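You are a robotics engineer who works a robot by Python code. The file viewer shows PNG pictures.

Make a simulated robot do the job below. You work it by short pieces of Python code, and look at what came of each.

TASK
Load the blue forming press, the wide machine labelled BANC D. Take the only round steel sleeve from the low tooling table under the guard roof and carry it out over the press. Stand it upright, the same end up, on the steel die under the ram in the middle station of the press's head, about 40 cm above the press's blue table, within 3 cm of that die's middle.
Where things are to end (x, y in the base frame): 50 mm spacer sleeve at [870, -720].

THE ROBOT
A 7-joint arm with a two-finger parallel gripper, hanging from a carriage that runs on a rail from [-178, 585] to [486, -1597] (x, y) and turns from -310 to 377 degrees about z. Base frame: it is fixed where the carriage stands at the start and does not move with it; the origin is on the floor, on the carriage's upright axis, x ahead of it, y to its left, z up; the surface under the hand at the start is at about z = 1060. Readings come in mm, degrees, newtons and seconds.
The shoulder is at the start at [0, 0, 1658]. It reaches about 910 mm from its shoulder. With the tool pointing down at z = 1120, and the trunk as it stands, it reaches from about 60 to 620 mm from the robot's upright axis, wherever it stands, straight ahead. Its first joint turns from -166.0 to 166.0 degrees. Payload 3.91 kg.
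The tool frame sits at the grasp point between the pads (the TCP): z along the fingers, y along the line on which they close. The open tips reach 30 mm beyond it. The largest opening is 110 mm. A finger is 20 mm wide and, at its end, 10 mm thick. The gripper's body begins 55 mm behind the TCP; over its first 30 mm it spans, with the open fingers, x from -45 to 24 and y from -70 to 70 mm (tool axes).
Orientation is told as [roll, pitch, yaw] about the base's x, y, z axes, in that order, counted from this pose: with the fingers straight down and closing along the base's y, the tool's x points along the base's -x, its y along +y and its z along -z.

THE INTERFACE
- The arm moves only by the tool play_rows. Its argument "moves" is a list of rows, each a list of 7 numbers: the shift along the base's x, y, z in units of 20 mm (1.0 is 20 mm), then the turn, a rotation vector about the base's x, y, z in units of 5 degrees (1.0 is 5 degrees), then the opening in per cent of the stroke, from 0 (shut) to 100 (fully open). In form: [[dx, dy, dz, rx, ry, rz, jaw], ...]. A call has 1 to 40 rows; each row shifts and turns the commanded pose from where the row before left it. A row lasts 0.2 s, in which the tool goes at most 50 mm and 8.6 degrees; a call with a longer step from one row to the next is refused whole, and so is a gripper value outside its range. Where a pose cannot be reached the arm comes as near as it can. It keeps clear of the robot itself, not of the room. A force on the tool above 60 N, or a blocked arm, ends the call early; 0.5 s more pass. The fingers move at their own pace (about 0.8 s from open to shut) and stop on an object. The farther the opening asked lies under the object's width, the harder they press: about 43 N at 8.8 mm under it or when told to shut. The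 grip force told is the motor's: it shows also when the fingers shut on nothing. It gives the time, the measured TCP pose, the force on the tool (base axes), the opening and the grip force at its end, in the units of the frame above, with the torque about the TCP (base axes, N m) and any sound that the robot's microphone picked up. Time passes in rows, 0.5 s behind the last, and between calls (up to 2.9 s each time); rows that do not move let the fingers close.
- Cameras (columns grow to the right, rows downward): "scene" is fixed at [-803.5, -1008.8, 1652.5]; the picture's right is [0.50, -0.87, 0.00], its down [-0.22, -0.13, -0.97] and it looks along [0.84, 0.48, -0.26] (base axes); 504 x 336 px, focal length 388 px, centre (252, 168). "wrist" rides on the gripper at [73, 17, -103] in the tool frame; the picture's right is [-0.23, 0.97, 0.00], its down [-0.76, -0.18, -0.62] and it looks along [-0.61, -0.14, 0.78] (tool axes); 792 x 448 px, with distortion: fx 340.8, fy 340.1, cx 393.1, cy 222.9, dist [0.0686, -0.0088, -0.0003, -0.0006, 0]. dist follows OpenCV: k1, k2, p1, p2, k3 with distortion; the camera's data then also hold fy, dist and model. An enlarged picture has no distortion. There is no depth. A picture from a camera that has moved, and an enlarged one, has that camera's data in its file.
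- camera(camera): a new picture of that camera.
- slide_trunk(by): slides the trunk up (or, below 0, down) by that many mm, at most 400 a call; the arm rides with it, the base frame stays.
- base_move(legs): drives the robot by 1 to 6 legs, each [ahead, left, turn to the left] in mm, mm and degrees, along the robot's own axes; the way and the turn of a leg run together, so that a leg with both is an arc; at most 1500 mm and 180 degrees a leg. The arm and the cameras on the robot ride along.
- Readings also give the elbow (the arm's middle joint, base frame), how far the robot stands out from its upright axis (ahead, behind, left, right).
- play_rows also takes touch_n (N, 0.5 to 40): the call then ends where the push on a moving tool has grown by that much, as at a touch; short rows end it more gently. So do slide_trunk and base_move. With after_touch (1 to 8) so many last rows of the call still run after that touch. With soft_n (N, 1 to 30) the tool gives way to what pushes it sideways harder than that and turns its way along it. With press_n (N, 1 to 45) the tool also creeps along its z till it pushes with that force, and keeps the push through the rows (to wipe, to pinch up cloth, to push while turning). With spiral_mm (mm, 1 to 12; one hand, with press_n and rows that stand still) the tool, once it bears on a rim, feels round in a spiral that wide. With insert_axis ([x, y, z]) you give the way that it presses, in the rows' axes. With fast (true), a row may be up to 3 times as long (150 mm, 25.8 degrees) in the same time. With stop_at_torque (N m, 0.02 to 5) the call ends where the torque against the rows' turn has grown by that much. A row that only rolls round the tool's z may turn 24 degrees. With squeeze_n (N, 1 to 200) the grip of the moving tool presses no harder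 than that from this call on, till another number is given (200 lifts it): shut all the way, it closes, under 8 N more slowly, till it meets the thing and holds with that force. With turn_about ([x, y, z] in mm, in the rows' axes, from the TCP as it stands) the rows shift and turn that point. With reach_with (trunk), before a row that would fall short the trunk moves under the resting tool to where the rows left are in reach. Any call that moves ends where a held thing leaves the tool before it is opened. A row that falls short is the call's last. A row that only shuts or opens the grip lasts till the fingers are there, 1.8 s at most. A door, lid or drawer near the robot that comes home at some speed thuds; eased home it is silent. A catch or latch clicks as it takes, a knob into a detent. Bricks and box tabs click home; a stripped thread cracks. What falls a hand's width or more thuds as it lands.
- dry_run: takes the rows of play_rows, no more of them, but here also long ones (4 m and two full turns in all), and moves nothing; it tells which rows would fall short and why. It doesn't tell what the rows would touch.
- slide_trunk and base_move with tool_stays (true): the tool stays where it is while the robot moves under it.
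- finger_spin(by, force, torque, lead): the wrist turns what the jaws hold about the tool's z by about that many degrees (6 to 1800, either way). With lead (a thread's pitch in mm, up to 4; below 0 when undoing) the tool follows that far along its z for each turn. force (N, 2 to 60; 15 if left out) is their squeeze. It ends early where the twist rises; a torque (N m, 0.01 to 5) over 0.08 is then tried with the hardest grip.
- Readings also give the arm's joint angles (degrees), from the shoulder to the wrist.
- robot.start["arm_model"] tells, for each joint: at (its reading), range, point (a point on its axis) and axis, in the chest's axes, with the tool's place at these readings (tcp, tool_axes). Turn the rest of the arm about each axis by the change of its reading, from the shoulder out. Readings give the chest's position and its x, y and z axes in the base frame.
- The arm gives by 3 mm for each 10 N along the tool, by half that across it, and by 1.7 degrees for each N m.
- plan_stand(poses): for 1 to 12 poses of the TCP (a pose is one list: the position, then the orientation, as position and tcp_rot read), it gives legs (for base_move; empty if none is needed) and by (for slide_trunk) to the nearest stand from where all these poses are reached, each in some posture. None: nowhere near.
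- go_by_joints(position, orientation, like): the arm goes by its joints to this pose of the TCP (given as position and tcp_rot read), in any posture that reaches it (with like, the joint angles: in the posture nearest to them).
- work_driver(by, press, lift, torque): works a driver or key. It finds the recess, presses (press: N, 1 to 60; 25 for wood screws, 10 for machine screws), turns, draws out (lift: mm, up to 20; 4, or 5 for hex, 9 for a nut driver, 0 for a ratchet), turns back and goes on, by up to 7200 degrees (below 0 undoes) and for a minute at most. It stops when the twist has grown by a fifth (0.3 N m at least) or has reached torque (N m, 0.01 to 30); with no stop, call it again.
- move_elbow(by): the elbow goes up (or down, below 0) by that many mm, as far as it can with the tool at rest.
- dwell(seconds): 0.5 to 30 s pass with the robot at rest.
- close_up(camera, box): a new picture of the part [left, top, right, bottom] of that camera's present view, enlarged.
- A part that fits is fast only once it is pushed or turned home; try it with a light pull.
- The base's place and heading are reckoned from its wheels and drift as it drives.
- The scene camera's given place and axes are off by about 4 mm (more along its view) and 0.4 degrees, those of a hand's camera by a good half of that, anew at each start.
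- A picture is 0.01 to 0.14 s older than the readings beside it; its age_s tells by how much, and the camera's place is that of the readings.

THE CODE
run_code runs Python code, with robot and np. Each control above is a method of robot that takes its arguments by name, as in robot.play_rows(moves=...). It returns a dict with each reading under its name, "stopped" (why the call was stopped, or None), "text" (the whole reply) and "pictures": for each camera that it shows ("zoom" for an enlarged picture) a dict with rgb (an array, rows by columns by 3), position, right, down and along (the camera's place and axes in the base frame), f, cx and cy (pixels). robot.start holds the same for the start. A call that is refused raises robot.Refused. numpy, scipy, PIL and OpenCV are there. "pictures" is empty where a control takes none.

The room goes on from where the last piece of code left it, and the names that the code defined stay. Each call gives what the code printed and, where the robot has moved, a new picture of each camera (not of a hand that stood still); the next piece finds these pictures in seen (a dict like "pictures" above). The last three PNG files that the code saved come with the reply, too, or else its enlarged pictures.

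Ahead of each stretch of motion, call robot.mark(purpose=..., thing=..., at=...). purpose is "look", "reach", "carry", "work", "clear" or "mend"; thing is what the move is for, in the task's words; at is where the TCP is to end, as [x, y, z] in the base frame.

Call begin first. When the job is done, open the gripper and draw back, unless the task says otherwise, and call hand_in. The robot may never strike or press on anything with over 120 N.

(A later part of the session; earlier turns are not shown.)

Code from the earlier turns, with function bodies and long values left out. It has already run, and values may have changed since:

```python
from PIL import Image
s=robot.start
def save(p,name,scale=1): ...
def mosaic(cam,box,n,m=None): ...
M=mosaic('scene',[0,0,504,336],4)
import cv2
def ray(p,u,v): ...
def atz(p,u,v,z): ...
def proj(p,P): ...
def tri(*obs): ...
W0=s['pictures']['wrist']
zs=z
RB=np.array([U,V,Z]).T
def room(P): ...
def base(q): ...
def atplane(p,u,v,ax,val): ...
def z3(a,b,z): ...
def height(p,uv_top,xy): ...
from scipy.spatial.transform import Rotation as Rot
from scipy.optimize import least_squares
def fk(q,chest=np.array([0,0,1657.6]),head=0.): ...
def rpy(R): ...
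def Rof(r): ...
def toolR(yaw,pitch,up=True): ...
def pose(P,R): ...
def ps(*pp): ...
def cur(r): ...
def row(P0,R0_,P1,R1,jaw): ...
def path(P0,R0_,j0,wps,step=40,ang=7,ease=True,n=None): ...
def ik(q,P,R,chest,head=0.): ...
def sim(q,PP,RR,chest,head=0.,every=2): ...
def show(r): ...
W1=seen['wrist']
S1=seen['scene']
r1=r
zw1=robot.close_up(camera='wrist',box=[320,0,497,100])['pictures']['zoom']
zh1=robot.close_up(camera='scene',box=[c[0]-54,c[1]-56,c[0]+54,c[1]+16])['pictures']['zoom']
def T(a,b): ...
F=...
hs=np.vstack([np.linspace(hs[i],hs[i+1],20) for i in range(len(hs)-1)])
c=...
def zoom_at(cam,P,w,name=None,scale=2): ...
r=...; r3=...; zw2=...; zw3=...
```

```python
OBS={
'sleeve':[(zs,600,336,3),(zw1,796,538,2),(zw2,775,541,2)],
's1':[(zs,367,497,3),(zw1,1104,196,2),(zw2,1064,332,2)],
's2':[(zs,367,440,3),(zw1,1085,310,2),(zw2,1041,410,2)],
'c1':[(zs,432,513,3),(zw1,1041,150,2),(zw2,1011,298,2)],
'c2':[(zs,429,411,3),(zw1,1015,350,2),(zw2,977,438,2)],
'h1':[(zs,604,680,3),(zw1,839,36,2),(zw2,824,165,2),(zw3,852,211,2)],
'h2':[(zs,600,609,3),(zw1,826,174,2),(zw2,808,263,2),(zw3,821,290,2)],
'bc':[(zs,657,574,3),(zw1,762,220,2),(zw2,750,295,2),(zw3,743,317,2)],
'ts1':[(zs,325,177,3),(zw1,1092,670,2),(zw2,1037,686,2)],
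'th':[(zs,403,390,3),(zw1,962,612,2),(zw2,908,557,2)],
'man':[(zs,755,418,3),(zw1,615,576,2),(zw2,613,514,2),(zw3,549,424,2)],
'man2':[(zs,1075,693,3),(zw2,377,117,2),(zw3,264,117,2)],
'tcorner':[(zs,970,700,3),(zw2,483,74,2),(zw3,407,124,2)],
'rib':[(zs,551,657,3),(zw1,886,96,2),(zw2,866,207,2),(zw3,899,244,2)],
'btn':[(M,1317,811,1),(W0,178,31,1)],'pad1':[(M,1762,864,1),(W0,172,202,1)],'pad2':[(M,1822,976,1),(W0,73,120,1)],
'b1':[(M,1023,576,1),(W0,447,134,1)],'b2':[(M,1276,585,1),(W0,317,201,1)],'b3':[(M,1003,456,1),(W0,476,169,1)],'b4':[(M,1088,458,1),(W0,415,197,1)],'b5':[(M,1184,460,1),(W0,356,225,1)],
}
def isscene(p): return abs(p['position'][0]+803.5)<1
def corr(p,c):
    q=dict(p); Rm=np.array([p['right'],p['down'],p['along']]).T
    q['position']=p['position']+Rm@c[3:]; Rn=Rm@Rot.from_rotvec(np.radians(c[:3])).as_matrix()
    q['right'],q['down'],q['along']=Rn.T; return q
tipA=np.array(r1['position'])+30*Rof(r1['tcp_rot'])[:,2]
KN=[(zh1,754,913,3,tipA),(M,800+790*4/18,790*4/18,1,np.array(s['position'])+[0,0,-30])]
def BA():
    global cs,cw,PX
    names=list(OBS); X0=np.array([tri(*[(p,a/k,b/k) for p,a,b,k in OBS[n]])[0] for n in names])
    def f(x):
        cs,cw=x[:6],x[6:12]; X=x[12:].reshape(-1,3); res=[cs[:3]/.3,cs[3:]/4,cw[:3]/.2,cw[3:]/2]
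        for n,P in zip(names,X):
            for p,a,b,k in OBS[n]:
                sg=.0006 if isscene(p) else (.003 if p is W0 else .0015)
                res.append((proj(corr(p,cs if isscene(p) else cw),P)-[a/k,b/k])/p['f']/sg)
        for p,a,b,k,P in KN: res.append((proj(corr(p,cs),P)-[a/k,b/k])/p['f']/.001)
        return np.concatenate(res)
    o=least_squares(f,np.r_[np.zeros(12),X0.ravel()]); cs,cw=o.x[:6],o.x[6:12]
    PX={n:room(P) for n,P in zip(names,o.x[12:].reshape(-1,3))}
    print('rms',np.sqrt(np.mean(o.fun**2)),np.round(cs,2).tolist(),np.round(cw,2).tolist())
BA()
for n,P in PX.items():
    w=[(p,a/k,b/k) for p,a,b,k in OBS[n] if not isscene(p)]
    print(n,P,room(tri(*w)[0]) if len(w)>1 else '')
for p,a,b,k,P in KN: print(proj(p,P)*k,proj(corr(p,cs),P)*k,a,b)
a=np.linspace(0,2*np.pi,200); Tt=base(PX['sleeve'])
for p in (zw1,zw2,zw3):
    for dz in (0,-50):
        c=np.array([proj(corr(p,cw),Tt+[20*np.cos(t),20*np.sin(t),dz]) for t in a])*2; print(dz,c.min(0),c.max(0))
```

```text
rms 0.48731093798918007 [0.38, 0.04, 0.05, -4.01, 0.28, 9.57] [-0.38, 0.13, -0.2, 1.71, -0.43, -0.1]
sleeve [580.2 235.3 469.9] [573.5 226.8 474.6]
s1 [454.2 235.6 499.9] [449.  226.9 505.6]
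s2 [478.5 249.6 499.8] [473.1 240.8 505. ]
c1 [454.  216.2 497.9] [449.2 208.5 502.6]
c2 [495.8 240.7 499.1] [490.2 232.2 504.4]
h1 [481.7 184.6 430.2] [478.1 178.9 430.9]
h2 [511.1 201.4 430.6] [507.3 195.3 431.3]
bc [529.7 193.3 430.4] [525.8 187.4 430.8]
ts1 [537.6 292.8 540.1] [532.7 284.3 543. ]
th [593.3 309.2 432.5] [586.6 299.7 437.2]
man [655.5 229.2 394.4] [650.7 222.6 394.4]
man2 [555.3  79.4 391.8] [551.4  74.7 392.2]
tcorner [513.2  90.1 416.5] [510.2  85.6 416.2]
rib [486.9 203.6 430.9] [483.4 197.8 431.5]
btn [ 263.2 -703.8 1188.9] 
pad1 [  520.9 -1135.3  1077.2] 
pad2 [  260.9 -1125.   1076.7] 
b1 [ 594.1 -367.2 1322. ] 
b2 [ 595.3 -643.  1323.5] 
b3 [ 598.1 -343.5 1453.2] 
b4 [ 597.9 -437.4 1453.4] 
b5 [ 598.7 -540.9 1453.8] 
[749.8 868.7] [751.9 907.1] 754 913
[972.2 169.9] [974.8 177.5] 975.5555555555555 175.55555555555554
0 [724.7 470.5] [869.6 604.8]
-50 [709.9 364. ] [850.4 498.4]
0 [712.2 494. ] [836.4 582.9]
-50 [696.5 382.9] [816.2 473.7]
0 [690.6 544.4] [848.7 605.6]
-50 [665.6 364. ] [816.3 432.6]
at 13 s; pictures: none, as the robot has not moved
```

```python
def C(p): return corr(p,cs if isscene(p) else cw)
def hose():
    H=[]
    zsC=C(zs)
    for pw,bs in [(zw2,[(484,270),(478,340),(440,365),(350,345),(250,308),(130,272),(0,254)])]:
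        pc=C(pw)
        for b in bs:
            c=sorted([(tri((zsC,a[0]/3,a[1]/3),(pc,b[0]/2,b[1]/2))[1][0],i) for i,a in enumerate(hs)])[0]; a=hs[c[1]]
            H.append(room(tri((zsC,a[0]/3,a[1]/3),(pc,b[0]/2,b[1]/2))[0]))
    return np.array(H)
H=hose(); print(H)
print('ferrule',room(tri((C(zs),953/3,535/3),(C(zw2),484/2,270/2),(C(zw3),406/2,330/2))[0]))
H2=[]
for b in [(450,215),(420,212),(350,155),(260,75),(185,5)]:
    c=sorted([(tri((C(zs),a[0]/3,a[1]/3),(C(zw1),b[0]/2,b[1]/2))[1][0],i) for i,a in enumerate(hs)])[0]; a=hs[c[1]]
    H2.append(room(tri((C(zs),a[0]/3,a[1]/3),(C(zw1),b[0]/2,b[1]/2))[0]))
print(np.array(H2))
def dbox(p,lo,hi):
    lo=np.array(lo);hi=np.array(hi); q=np.maximum(lo-p,p-hi)
    return np.linalg.norm(np.maximum(q,0),axis=1)+np.minimum(q.max(1),0)
def clear(P,R,pts,op=64):
    p=(pts@RB.T-P)@R
    d={'body':dbox(p,[-24,-58,-101],[24,58,-55]),'back':dbox(p,[-45,-58,-130],[-24,58,-55]),
       'flange':np.hypot(np.maximum(np.hypot(p[:,0],p[:,1])-40,0),np.maximum(np.abs(p[:,2]+140)-40,0)),
       'wrist':np.linalg.norm(p-[0,0,-205],axis=1)-56,'cam':np.linalg.norm(p-[79,18,-111],axis=1)-22,
       'fing':np.minimum(dbox(p,[-10,op/2,-55],[10,op/2+15,30]),dbox(p,[-10,-op/2-15,-55],[10,-op/2,30]))}
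    k=min(d,key=lambda k:d[k].min()); return round(float(d[k].min())),k
def poly(P,n=15): return np.vstack([np.linspace(P[i],P[i+1],n) for i in range(len(P)-1)])
def obstacles():
    c1,c2=PX['c1'],PX['c2']; nn=np.array([-.51,.86,0])*28
    top=poly([c1,c2,c2+nn,c1+nn,c1]); post=np.vstack([top-[0,0,k] for k in range(0,70,6)]+[poly([PX['rib'],(c1+c2)/2-[0,0,8]]),poly([PX['bc'],PX['bc']-[52,30,0]])])
    t=PX['ts1']; tt=poly([t+[-9,-15,0],t+[18,-6,0],t+[2,42,0],t+[-26,32,0],t+[-9,-15,0]]); tall=np.vstack([tt-[0,0,k] for k in range(0,110,8)])
    return post,tall
post,tall=obstacles()
HH=poly(list(H)+[H[-1]+(H[-1]-H[-2])*3])
for pit in (35,40,45,50):
    for yaw in (35,40,45,50):
        R=toolR(yaw,pit,False); P=base(PX['sleeve']-[0,0,16])-15*R[:,2]; w=room(P-205*R[:,2])
        print(pit,yaw,'reach',round(np.linalg.norm(w-[0,0,1077])),clear(P,R,post),clear(P,R,tall),clear(P,R,HH))
```

```text
[[542.4 106.  457.7]
 [557.5 112.1 467.9]
 [531.6  82.7 519.8]
 [504.5  42.1 562.1]
 [487.    8.5 586.9]
 [471.4 -24.2 611.5]
 [463.3 -51.3 631.2]]
ferrule [555.2 113.9 439. ]
[[552.5 109.9 468.3]
 [536.8  91.4 509.2]
 [518.8  62.2 542.1]
 [501.7  31.4 569. ]
 [490.1   9.5 584.9]]
35 35 reach 672 (-5, 'body') (9, 'fing') (34, 'body')
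35 40 reach 676 (0, 'body') (8, 'fing') (27, 'body')
35 45 reach 681 (5, 'body') (7, 'fing') (21, 'body')
35 50 reach 687 (11, 'body') (7, 'fing') (14, 'wrist')
40 35 reach 668 (-5, 'body') (9, 'fing') (37, 'body')
40 40 reach 672 (0, 'body') (8, 'fing') (32, 'body')
40 45 reach 677 (5, 'body') (7, 'fing') (28, 'body')
40 50 reach 683 (10, 'body') (7, 'fing') (23, 'wrist')
45 35 reach 667 (-5, 'body') (7, 'back') (42, 'body')
45 40 reach 670 (0, 'body') (8, 'fing') (38, 'body')
45 45 reach 675 (5, 'body') (7, 'fing') (37, 'body')
45 50 reach 680 (10, 'body') (8, 'fing') (35, 'wrist')
50 35 reach 668 (-3, 'body') (5, 'back') (46, 'body')
50 40 reach 671 (0, 'body') (7, 'back') (46, 'body')
50 45 reach 675 (5, 'body') (8, 'fing') (46, 'body')
50 50 reach 680 (11, 'body') (8, 'fing') (49, 'body')
at 13 s; pictures: none, as the robot has not moved
```

```python
Rg=toolR(53,42,False); E=15
G=base(PX['sleeve']-[0,0,16])-E*Rg[:,2]
PRE=G-60*Rg[:,2]+[0,0,12]
P0,Rc=cur(r3)
rows2,PP,RR=path(P0,Rc,62,[(base([425,95,565]),toolR(50,53,False),60),(PRE,Rg,55)],step=32,ang=6)
print(len(rows2),robot.dry_run(moves=rows2+[row(PRE,Rg,G,Rg,55)])['text'])
_,PP2,RR2=path(PRE,Rg,55,[(G,Rg,55)],step=12)
for P,R in zip(list(PP)+list(PP2),list(RR)+list(RR2)): print(room(P),clear(P,R,post,60),clear(P,R,tall,60),clear(P,R,HH,60))
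q=sim(r3['joint angles'],list(PP)+list(PP2),list(RR)+list(RR2),r3['chest position'])
```

```text
14 every row is in reach
[285.5 -65.5 601.8] (311, 'fing') (397, 'fing') (105, 'back')
[291.9 -56.5 600.7] (300, 'fing') (386, 'fing') (101, 'back')
[305.9 -37.6 598. ] (276, 'fing') (362, 'fing') (94, 'back')
[325.1 -13.2 593.8] (245, 'fing') (331, 'fing') (85, 'back')
[344.9  10.5 588.8] (214, 'fing') (299, 'fing') (78, 'back')
[365.1  33.4 583.3] (184, 'fing') (268, 'fing') (72, 'back')
[385.7  55.6 577.2] (153, 'fing') (237, 'fing') (64, 'body')
[406.7  77.1 570.8] (124, 'fing') (207, 'fing') (54, 'fing')
[428.   97.8 564. ] (95, 'fing') (177, 'fing') (47, 'fing')
[449.9 117.8 556.5] (68, 'fing') (147, 'fing') (38, 'body')
[472.5 136.8 547.8] (45, 'fing') (118, 'fing') (28, 'body')
[495.9 155.1 538.3] (30, 'fing') (89, 'fing') (25, 'body')
[519.8 172.5 528. ] (23, 'fing') (62, 'fing') (28, 'body')
[538.1 185.1 520. ] (22, 'fing') (44, 'fing') (34, 'body')
[546.6 190.8 516.1] (26, 'fing') (37, 'fing') (37, 'body')
[546.6 190.8 516.1] (26, 'fing') (37, 'fing') (37, 'body')
[548.1 192.8 513.2] (26, 'fing') (35, 'fing') (37, 'body')
[551.4 197.1 506.9] (26, 'fing') (31, 'fing') (35, 'body')
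[555.7 202.8 498.4] (26, 'fing') (26, 'fing') (33, 'wrist')
[560.1 208.6 490. ] (26, 'fing') (22, 'fing') (29, 'wrist')
[564.4 214.3 481.6] (25, 'body') (18, 'fing') (26, 'wrist')
[568.7 220.1 473.2] (20, 'body') (14, 'fing') (23, 'wrist')
[572.  224.4 466.9] (16, 'body') (11, 'fing') (22, 'wrist')
[573.5 226.4 464. ] (14, 'body') (10, 'fing') (21, 'wrist')
0 [  83.   65. -132.  126.   45.  -56.   -4.] 0.0 tcp [286. -65. 602.] wr [ 235. -114.  795.] el [ -29. -310.  903.]
2 [  81.   61. -131.  124.   44.  -56.   -3.] 0.0 tcp [306. -38. 598.] wr [251. -94. 787.] el [ -11. -300.  883.]
4 [  74.   54. -128.  119.   42.  -54.   -4.] 0.0 tcp [345.  11. 589.] wr [281. -59. 771.] el [  22. -275.  851.]
6 [  67.   48. -123.  112.   42.  -50.   -5.] 0.0 tcp [386.  56. 577.] wr [313. -27. 750.] el [  55. -246.  824.]
8 [  59.   43. -118.  103.   43.  -45.   -9.] 0.0 tcp [428.  98. 564.] wr [348.   3. 727.] el [  89. -214.  805.]
10 [  47.   40. -110.   92.   47.  -38.  -13.] 0.0 tcp [473. 137. 548.] wr [388.  31. 701.] el [ 128. -179.  796.]
12 [  31.   40. -102.   77.   57.  -28.  -21.] 0.0 tcp [520. 172. 528.] wr [430.  56. 671.] el [ 177. -141.  800.]
14 [ 21.  42. -98.  67.  69. -22. -30.] 0.0 tcp [547. 191. 516.] wr [455.  69. 653.] el [ 204. -114.  807.]
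16 [ 20.  42. -97.  66.  70. -22. -31.] 0.0 tcp [548. 193. 513.] wr [456.  71. 650.] el [ 207. -110.  807.]
18 [ 15.  41. -95.  59.  77. -20. -38.] 0.0 tcp [556. 203. 498.] wr [464.  81. 636.] el [216. -90. 807.]
20 [  8.  40. -89.  51.  86. -19. -49.] 0.0 tcp [564. 214. 482.] wr [473.  93. 619.] el [223. -60. 805.]
22 [ -1.  39. -80.  41.  96. -20. -62.] 0.0 tcp [572. 224. 467.] wr [480. 103. 604.] el [228. -27. 803.]
23 [ -3.  39. -77.  39.  98. -20. -65.] 0.0 tcp [573. 226. 464.] wr [482. 105. 601.] el [230. -19. 804.]
at 13 s; pictures: scene, wrist
```

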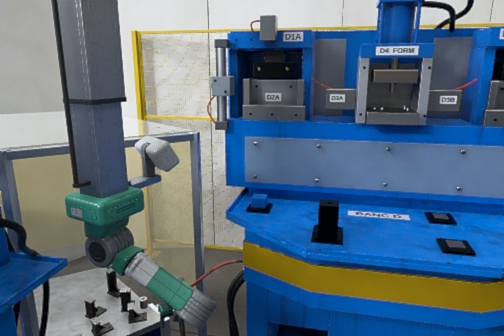

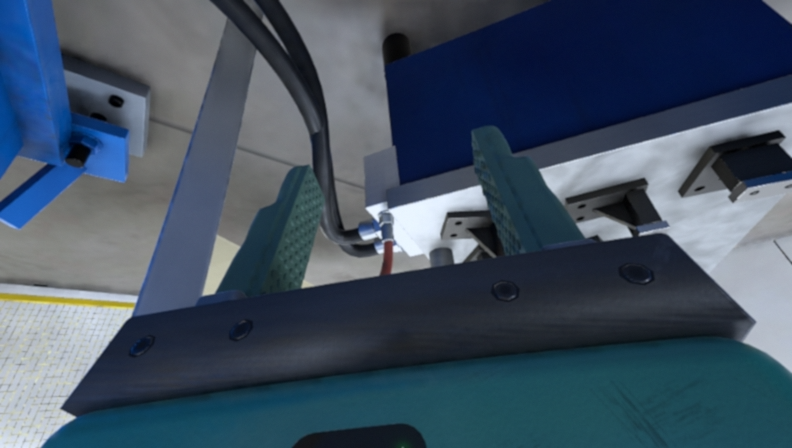

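```python
robot.mark(purpose='reach',thing='round steel sleeve',at=[float(x) for x in G])
r=robot.play_rows(moves=rows2); show(r); r4=r
W4=robot.camera(camera='wrist')['pictures']['wrist']
zw4=robot.close_up(camera='wrist',box=[200,0,700,283])['pictures']['zoom']; save(zw4,'a.png',2)
zh4=zoom_at('scene',np.array(r['position'])+[0,0,0],110,'b.png',3)
for n in ('sleeve','bc','c2','th','man','ts1'): print(n,proj(C(zw4),base(PX[n]))*2)
```

```text
stopped None | t 15.9 | room [546.5 189.2 515.7] rot [0.0, -47.9, 70.2] F [0.2, 1.1, 0.4] T [0.01, 0.03, 0.01] open 59.9 0.1
  q [21.5, 40.0, -95.6, 66.6, 68.2, -23.6, -31.9] elbow [ 200.6 -112.3  802.7] chest [  -0.6    0.9 1077. ] [0.5, -1.0, 0.2] [0.0, 580.0]
  > joints allow a turn about the tool's z of: [230.0, -340.0]
sleeve [618.  413.4]
bc [ 604.6 -134.2]
c2 [1196.2  410.2]
th [783. 311.]
man [302.1 193.8]
ts1 [1089.2  758.8]
at 16 s; pictures: scene, wrist, a.png, b.png
```

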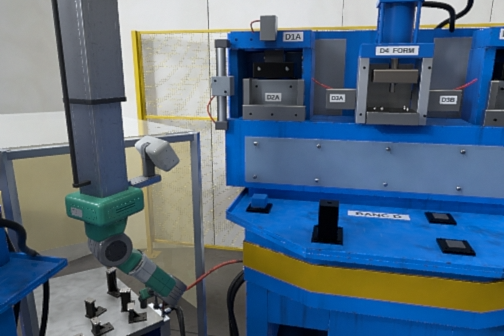

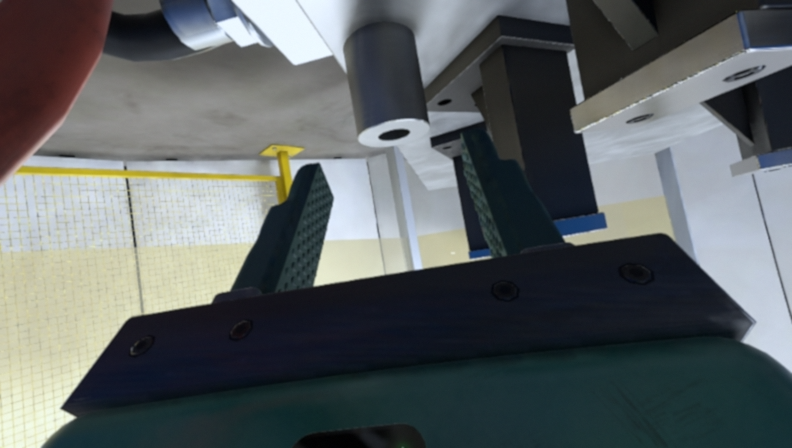

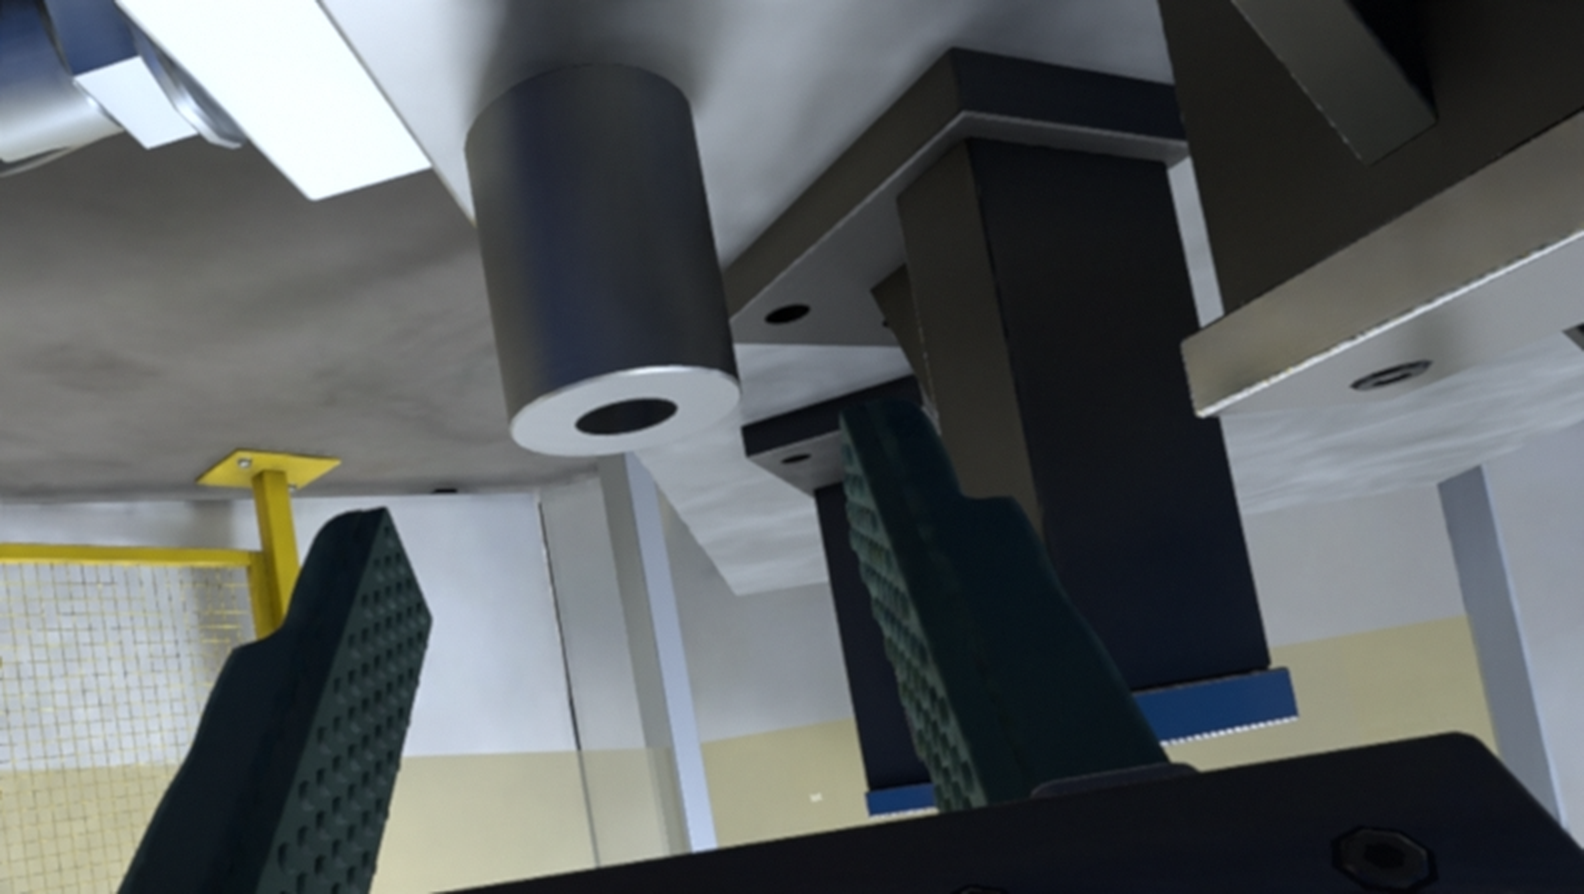

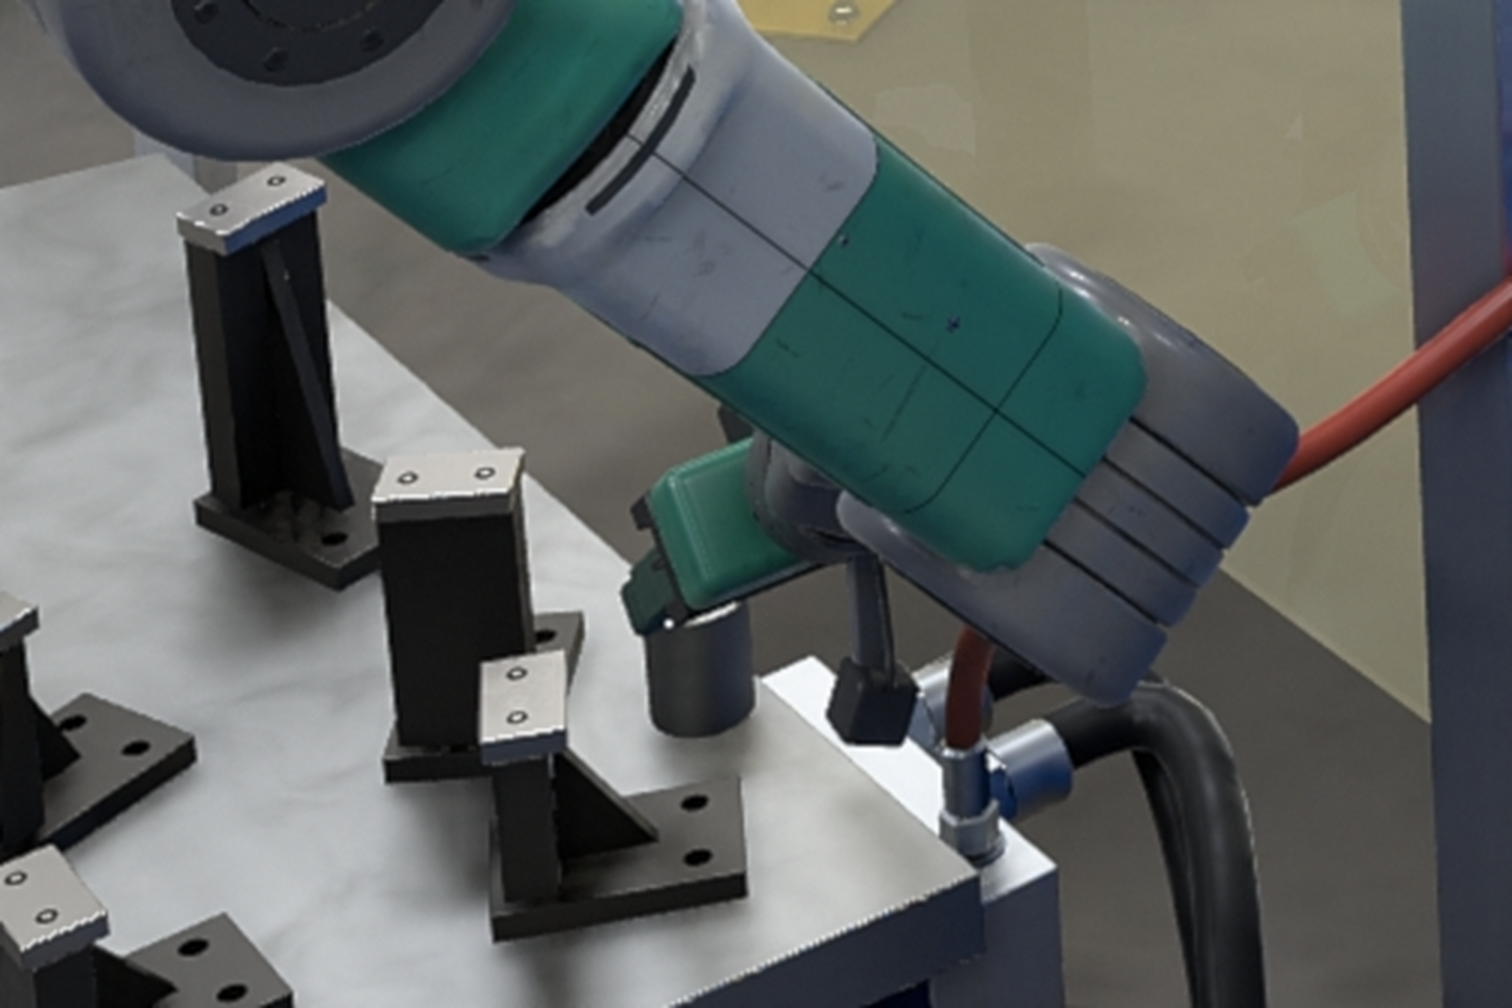

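```python
for n,(a,b) in {'sleeve':(626,416),'c2':(1199,416),'th':(787,314),'man':(313,200),'s2':(1391,376)}.items(): OBS[n].append((zw4,a,b,2))
BA()
for n in ('sleeve','c2','c1','th','ts1','tcorner'): print(n,PX[n])
P0,Rc=cur(r4)
for t in [(10,-30,30),(-10,-30,30),(10,30,30)]: print(t,proj(zw4,P0+Rc@t)*2,proj(C(zw4),P0+Rc@t)*2)
a=np.linspace(0,2*np.pi,200); Tt=base(PX['sleeve'])
im=cv2.resize(zw4['rgb'],None,fx=2,fy=2,interpolation=cv2.INTER_CUBIC)
for dz in (0,-50):
    c=np.array([proj(C(zw4),Tt+[20*np.cos(t),20*np.sin(t),dz]) for t in a])*2; print(dz,c.min(0),c.max(0))
    cv2.polylines(im,[np.round(c).astype(np.int32)],True,(255,0,0),1)
Image.fromarray(im).save('a.png')
print('tall corner',room(atz(C(zw4),965,112,PX['th'][2])),room(atz(C(zw4),968,140,PX['th'][2])),room(atz(C(zw4),898,197,PX['th'][2])))
H=hose();HH=poly(list(H[1:])+[H[-1]+(H[-1]-H[-2])*3]);post,tall=obstacles()
G=base(PX['sleeve']-[0,0,17])-E*Rg[:,2]
print(room(G),clear(G,Rg,post,60),clear(G,Rg,tall,60),clear(G,Rg,HH,60))
```

```text
rms 0.49442323700049096 [0.4, -0.04, 0.06, -2.17, 0.61, 9.36] [-0.45, 0.28, -0.26, 1.36, -0.51, -1.49]
sleeve [579.7 236.8 470.2]
c2 [495.2 241.9 499.5]
c1 [453.2 217.1 498.5]
th [592.8 310.8 432.8]
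ts1 [536.7 293.9 540.9]
tcorner [512.8  90.8 417. ]
(10, -30, 30) [382.8 505.6] [370.1 501.1]
(-10, -30, 30) [432.7 626.1] [419.9 620.6]
(10, 30, 30) [833.9 409. ] [817.2 408.1]
0 [508.6 368.8] [743. 455.]
-50 [462.7  57.8] [693.3 198.5]
tall corner [395.4 612.  432.8] [384.5 717.5 432.8] [410.2 963.2 432.8]
[573.  227.9 463.2] (13, 'body') (10, 'fing') (21, 'wrist')
at 16 s; pictures: a.png
```

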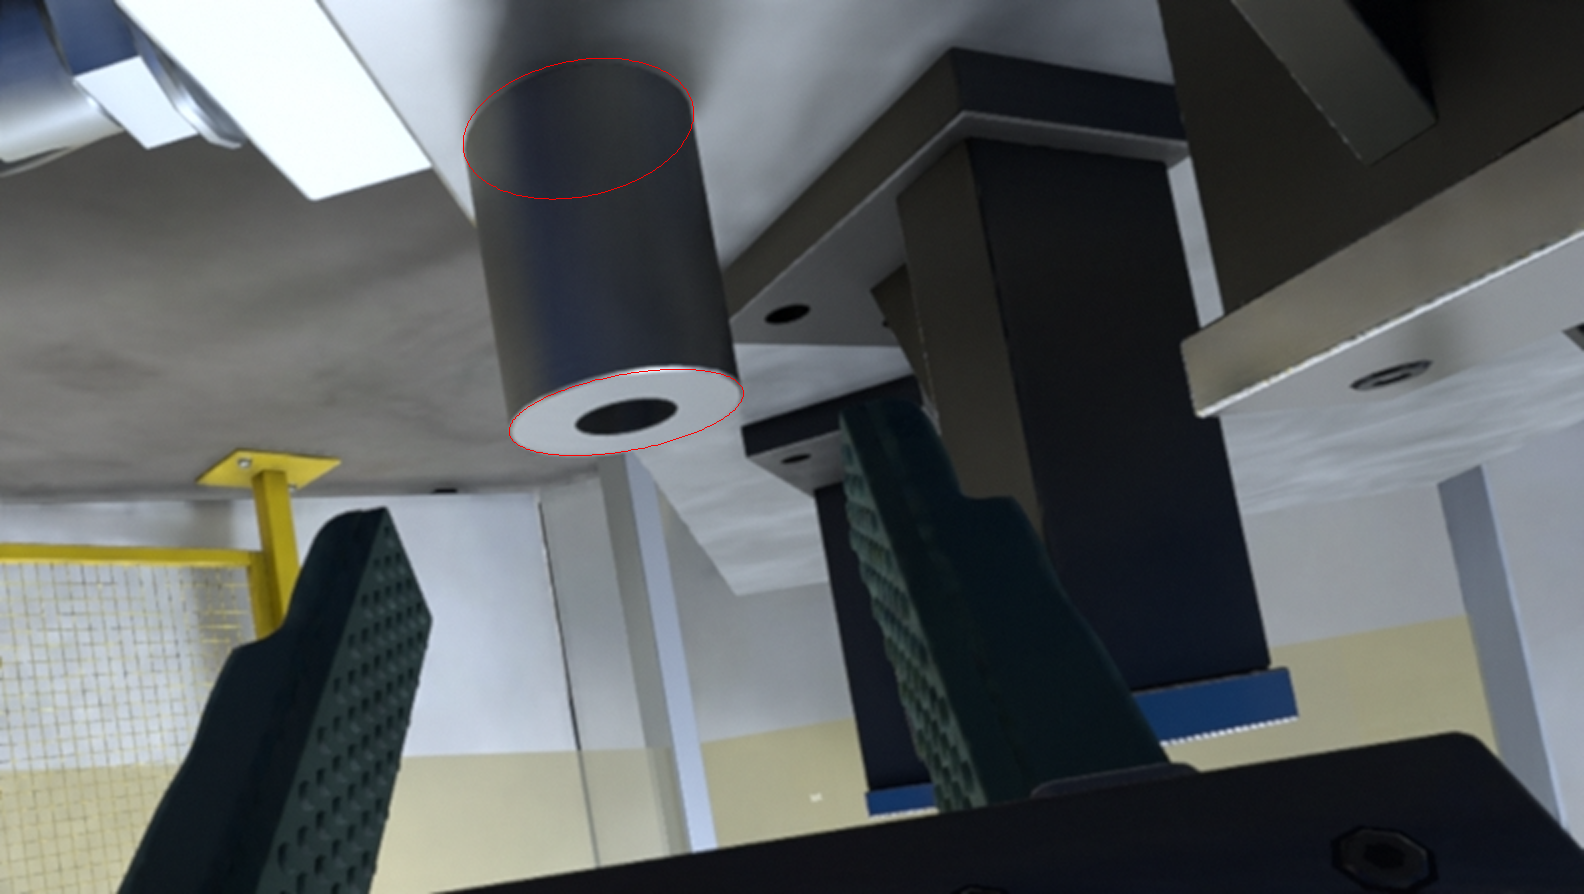

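```python
for t,ab in [((10,-30,30),(385,507)),((-10,-30,30),(433,620)),((10,30,30),(837,410))]: KN.append((zw4,*ab,2,P0+Rc@t))
def BA():
    global cs,cw,PX
    names=list(OBS); X0=np.array([tri(*[(p,a/k,b/k) for p,a,b,k in OBS[n]])[0] for n in names])
    def f(x):
        cs,cw=x[:6],x[6:12]; X=x[12:].reshape(-1,3); res=[cs[:3]/.3,cs[3:]/[4,4,8],cw[:3]/.2,cw[3:]/2]
        for n,P in zip(names,X):
            for p,a,b,k in OBS[n]:
                sg=.0006 if isscene(p) else .0025
                res.append((proj(corr(p,cs if isscene(p) else cw),P)-[a/k,b/k])/p['f']/sg)
        for p,a,b,k,P in KN: res.append((proj(corr(p,cs if isscene(p) else cw),P)-[a/k,b/k])/p['f']/(.001 if isscene(p) else .003))
        return np.concatenate(res)
    o=least_squares(f,np.r_[np.zeros(12),X0.ravel()]); cs,cw=o.x[:6],o.x[6:12]
    PX={n:room(P) for n,P in zip(names,o.x[12:].reshape(-1,3))}
    print('rms',np.sqrt(np.mean(o.fun**2)),np.round(cs,2).tolist(),np.round(cw,2).tolist())
BA(); print(PX['sleeve'])
post,tall=obstacles()
E=13
G=base(PX['sleeve']-[0,0,17])-E*Rg[:,2]
print(room(G),clear(G,Rg,post,60),clear(G,Rg,tall,60),clear(G,Rg,HH,60))
assert np.linalg.norm(PX['sleeve']-[580,237,470])<7
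rows3,PP,RR=path(P0,Rc,55,[(G,Rg,53)],step=16)
robot.mark(purpose='reach',thing='round steel sleeve',at=[float(x) for x in G])
r=robot.play_rows(moves=rows3); show(r); r5=r
zw5=robot.close_up(camera='wrist',box=[200,0,700,283])['pictures']['zoom']; save(zw5,'a.png',2)
```

```text
rms 0.41954214262780787 [0.35, -0.0, 0.01, -2.3, -0.9, 11.41] [-0.44, 0.24, -0.2, -0.68, -0.83, -1.28]
[580.5 234.6 469.8]
[574.7 226.9 461.5] (13, 'body') (9, 'fing') (19, 'wrist')
stopped None | t 17.7 | room [575.  229.7 461.6] rot [0.2, -48.0, 70.0] F [-0.4, -0.1, -0.5] T [-0.01, -0.01, 0.02] open 59.9 0.0
  q [-5.2, 38.3, -74.1, 36.2, 99.7, -20.6, -68.7] elbow [232.2 -11.4 805.3] chest [  -0.5    1.3 1077. ] [0.5, -1.0, 0.2] [0.0, 580.0]
  > joints allow a turn about the tool's z of: [270.0, -100.0]
at 18 s; pictures: scene, wrist, a.png
```

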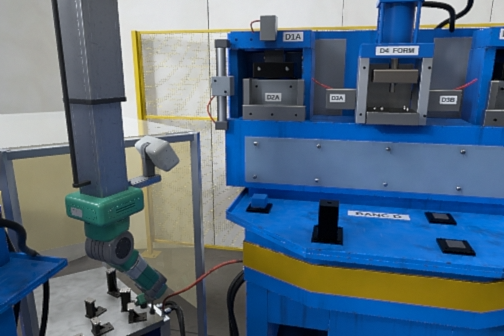

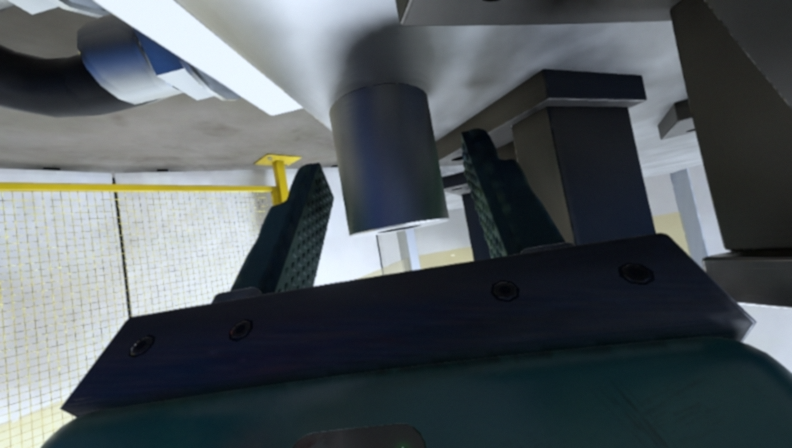

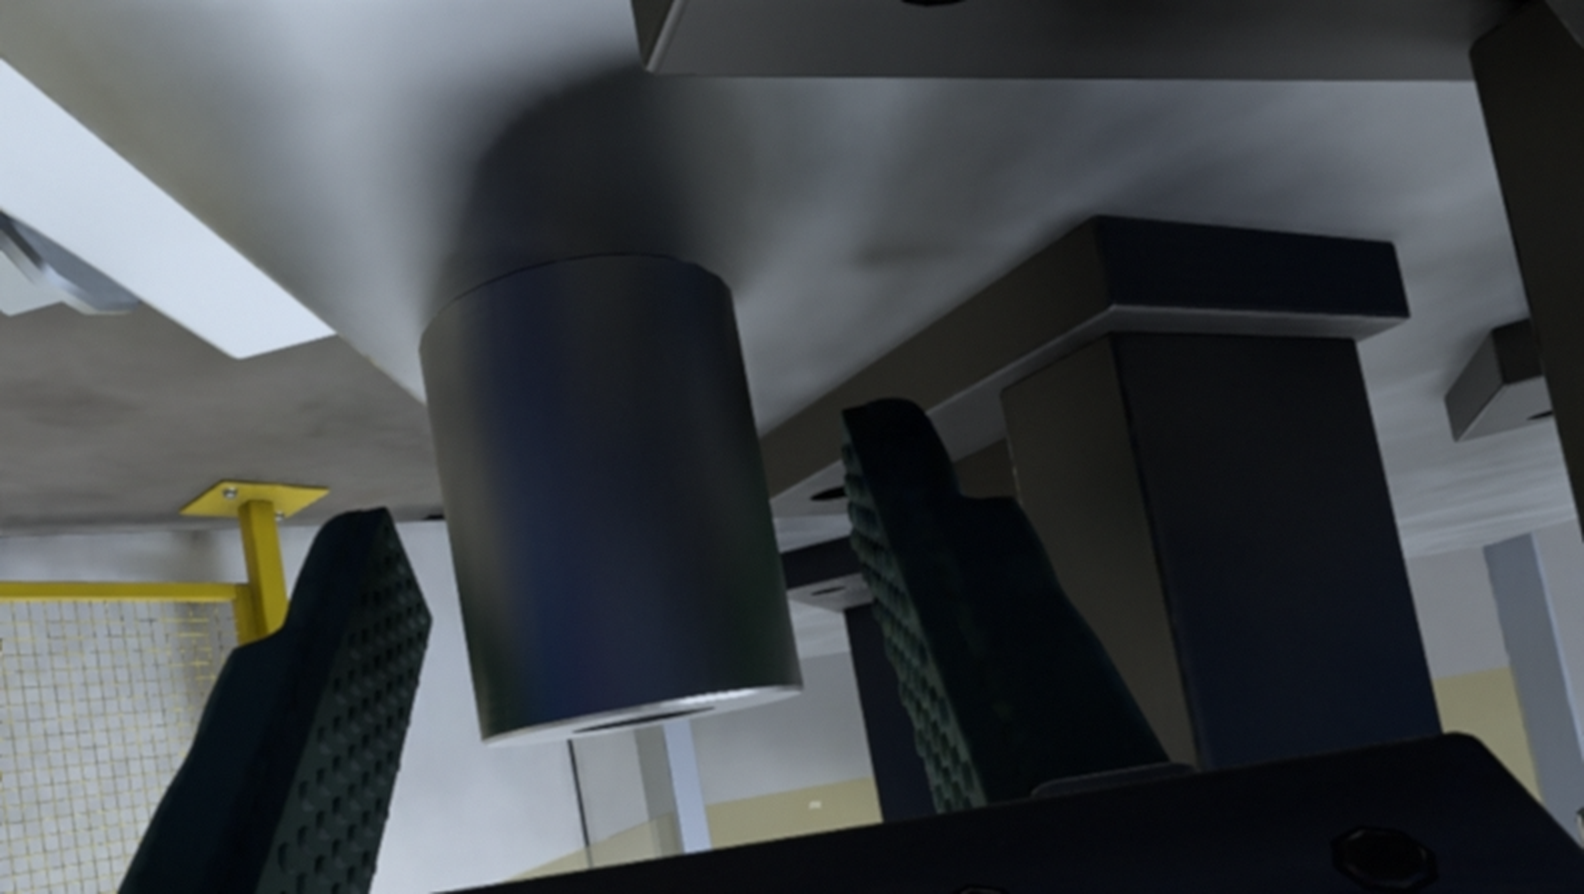

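```python
P0,Rc=cur(r5)
X=tri((C(zw5),642/2,716/2),(C(zw4),626/2,416/2),(C(zw2),775/2,541/2))[0]; off=Rc.T@(X-P0); print(room(X),off)
d=Rc[:,1]*float(np.clip(off[1],-3,3))/20
robot.mark(purpose='reach',thing='round steel sleeve',at=[float(x) for x in P0+d*20])
r=robot.play_rows(moves=[[*map(float,d),0,0,0,45],[0,0,0,0,0,0,0],[0,0,0,0,0,0,0]]); show(r); r6=r
zw6=robot.close_up(camera='wrist',box=[200,0,700,283])['pictures']['zoom']; save(zw6,'a.png',2)
print('guard post',room(tri((C(M),799,528),(C(W0),603,3))[0]),'press table',[room(atz(C(M),*q,1088)) for q in[(905,847),(1225,995)]])
P0,Rc=cur(r6)
B=base([320,-90,760]); RBo=toolR(35,42,False)
rows4,PP,RR=path(P0,Rc,0,[(P0+base([-8,-10,40]),Rg,0),(base([535,183,535]),Rg,0),(base([425,100,600]),toolR(48,42,False),0),(B,RBo,0)],step=32)
print(len(rows4),robot.dry_run(moves=rows4)['text'])
for P,R in zip(PP,RR): print(room(P),clear(P,R,post,40),clear(P,R,tall,40),clear(P,R,HH,40))
q=sim(r6['joint angles'],PP,RR,r6['chest position'])
```

```text
[582.1 236.6 468.5] [-11.7  -1.6   2.7]
stopped None | t 18.6 | room [576.4 227.9 461.7] rot [-0.2, -47.9, 70.2] F [-0.6, 1.3, -0.3] T [0.02, 0.09, -0.04] open 38.9 42.2
  q [-5.6, 38.4, -73.5, 35.7, 100.0, -20.7, -69.4] elbow [232.3  -7.7 804.6] chest [  -0.7    1.2 1077. ] [0.5, -1.0, 0.2] [0.0, 580.0]
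  > mean force: [-0.23, 0.55, 0.44]
  > joints allow a turn about the tool's z of: [270.0, -100.0]
guard post [ 509.1 -141.3 1380.5] press table [array([ 353. , -299.3, 1088. ]), array([  94.6, -642.6, 1088. ])]
19 every row is in reach
[576.4 227.9 461.7] (13, 'body') (18, 'fing') (19, 'wrist')
[575.5 226.4 473.2] (17, 'body') (18, 'fing') (25, 'wrist')
[570.7 220.6 495. ] (27, 'body') (22, 'fing') (36, 'wrist')
[558.8 207.1 515.8] (36, 'fing') (31, 'fing') (45, 'wrist')
[539.1 186.9 531.8] (31, 'fing') (46, 'fing') (43, 'body')
[518.6 169.7 546.2] (39, 'fing') (66, 'fing') (37, 'body')
[495.  153.9 559. ] (48, 'fing') (90, 'fing') (33, 'body')
[470.4 138.4 571. ] (62, 'fing') (117, 'fing') (37, 'body')
[447.4 122.2 583.3] (85, 'fing') (145, 'fing') (48, 'body')
[428.4 104.4 596.7] (112, 'fing') (173, 'fing') (56, 'body')
[413.9  84.7 611.7] (139, 'fing') (200, 'fing') (63, 'body')
[399.7  64.8 627.5] (168, 'fing') (227, 'fing') (67, 'fing')
[386.   44.5 643.9] (196, 'fing') (255, 'fing') (70, 'fing')
[372.9  23.8 661.1] (226, 'fing') (283, 'fing') (74, 'fing')
[360.4   2.6 679. ] (255, 'fing') (312, 'fing') (80, 'fing')
[348.9 -19.  697.6] (286, 'fing') (341, 'fing') (85, 'fing')
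[338.3 -41.3 717. ] (316, 'fing') (371, 'fing') (89, 'fing')
[328.9 -64.1 737.1] (348, 'fing') (401, 'fing') (92, 'fing')
[322.6 -81.7 752.6] (372, 'fing') (424, 'fing') (95, 'fing')
[320. -90. 760.] (383, 'fing') (435, 'fing') (97, 'fing')
0 [ -5.  38. -74.  36. 100. -21. -69.] 0.0 tcp [576. 228. 462.] wr [485. 106. 599.] el [231.  -9. 805.]
2 [  7.  40. -86.  52.  80. -21. -44.] 0.0 tcp [571. 221. 495.] wr [479.  99. 632.] el [224. -59. 805.]
4 [ 26.  37. -93.  72.  61. -29. -30.] 0.0 tcp [539. 187. 532.] wr [447.  65. 669.] el [ 179. -117.  791.]
6 [  46.   34. -103.   89.   51.  -35.  -23.] 0.0 tcp [495. 154. 559.] wr [400.  35. 696.] el [ 121. -154.  779.]
8 [  63.   37. -116.  102.   46.  -38.  -18.] 0.0 tcp [447. 122. 583.] wr [348.   7. 720.] el [  68. -188.  782.]
10 [  74.   42. -123.  112.   44.  -40.  -14.] 0.0 tcp [414.  85. 612.] wr [310. -26. 749.] el [  27. -221.  798.]
12 [  83.   48. -126.  121.   45.  -41.  -11.] 0.0 tcp [386.  44. 644.] wr [276. -61. 781.] el [ -12. -249.  821.]
14 [  90.   54. -127.  128.   48.  -41.  -10.] 0.0 tcp [360.   3. 679.] wr [245. -97. 816.] el [ -52. -272.  852.]
16 [  96.   62. -125.  134.   54.  -41.  -10.] 0.0 tcp [338. -41. 717.] wr [ 218. -135.  854.] el [ -89. -291.  891.]
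18 [ 100.   69. -121.  138.   62.  -40.  -12.] 0.0 tcp [323. -82. 753.] wr [ 199. -170.  890.] el [-119. -303.  931.]
19 [ 101.   70. -120.  138.   65.  -39.  -13.] 0.0 tcp [320. -90. 760.] wr [ 195. -177.  897.] el [-124. -305.  939.]
at 19 s; pictures: scene, wrist, a.png
```

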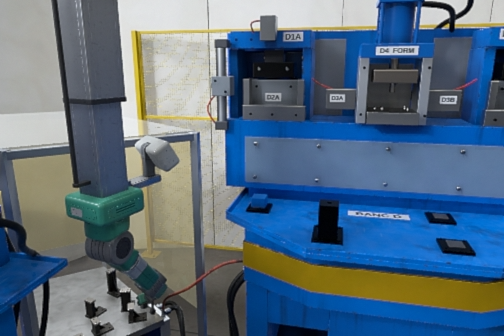

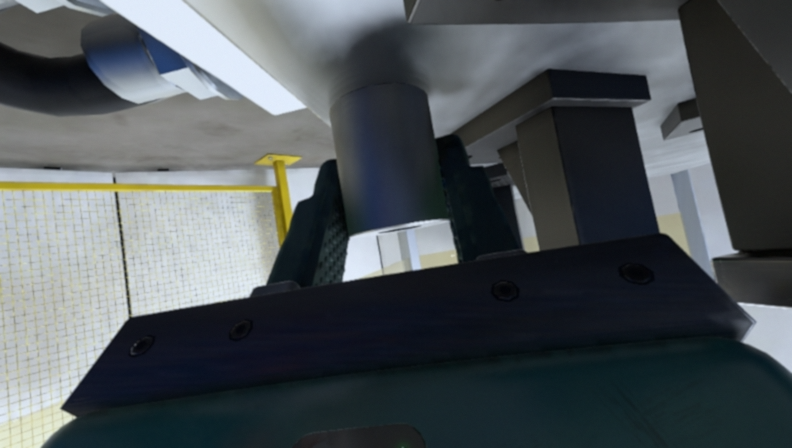

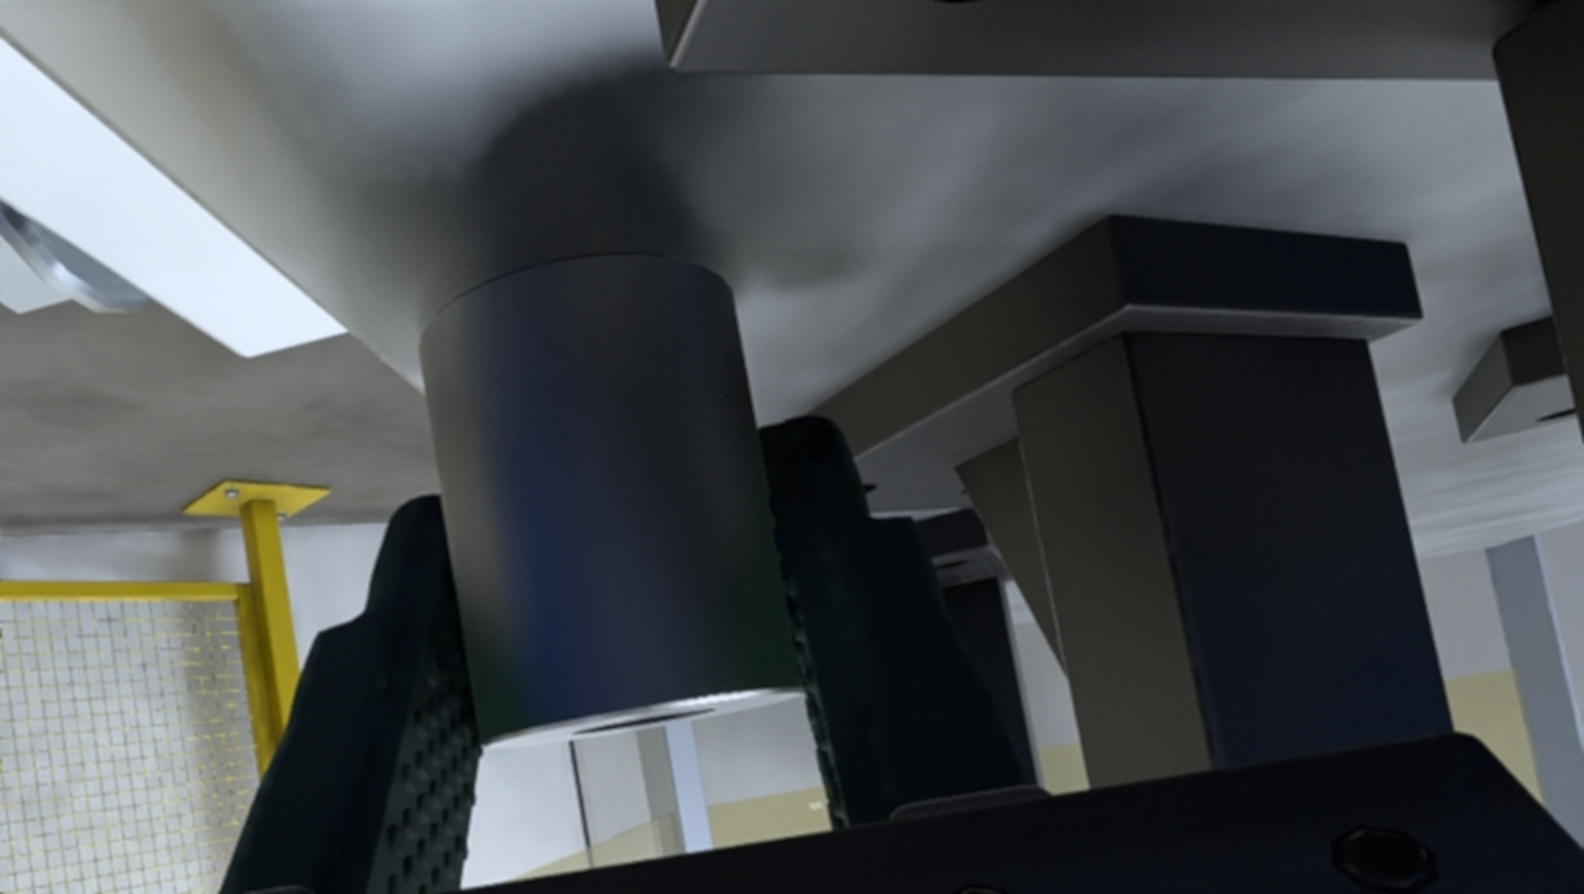

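```python
B=base([325,-95,740]); RBo=toolR(32,42,False)
rows4,PP,RR=path(P0,Rc,0,[(P0+base([-8,-10,40]),Rg,0),(base([535,183,535]),Rg,0),(base([425,100,600]),toolR(48,42,False),0),(B,RBo,0)],step=32)
robot.mark(purpose='carry',thing='round steel sleeve',at=[float(x) for x in base([545,-938,1525])])
r=robot.play_rows(moves=rows4); show(r); r7=r
zw7=robot.close_up(camera='wrist',box=[200,0,700,283])['pictures']['zoom']; save(zw7,'a.png',2)
pts=fk(r['joint angles'],r['chest position'])[2]
for n,p in [('tcp',r['position']),('wrist',pts[5]),('elbow',pts[3])]:
    p=room(p); print(n,p,'before beam',292-(.756*p[0]+.654*p[1]),'beside press table',-.8*(p[0]-353)+.6*(p[1]+299))
```

```text
stopped None | t 22.9 | room [324.4 -96.6 738.3] rot [0.3, -48.0, 48.8] F [-0.3, 1.1, -3.6] T [-0.04, 0.04, -0.03] open 38.9 43.3
  q [97.5, 73.6, -124.2, 135.9, 56.9, -32.2, -4.2] elbow [-109.5 -316.9  958.9] chest [  -1.2   -0.9 1077.8] [0.5, -1.0, 0.2] [0.0, 580.0]
  > joints allow a turn about the tool's z of: [210.0, -290.0]
tcp [324.4 -96.6 738.3] before beam 109.93651215057952 beside press table 144.28421890337353
wrist [ 194.5 -178.2  875.9] before beam 261.55456232789675 beside press table 199.2824658286014
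elbow [-111.6 -318.9  957.2] before beam 584.929917590799 beside press table 359.7913258574061
at 23 s; pictures: scene, wrist, a.png
```

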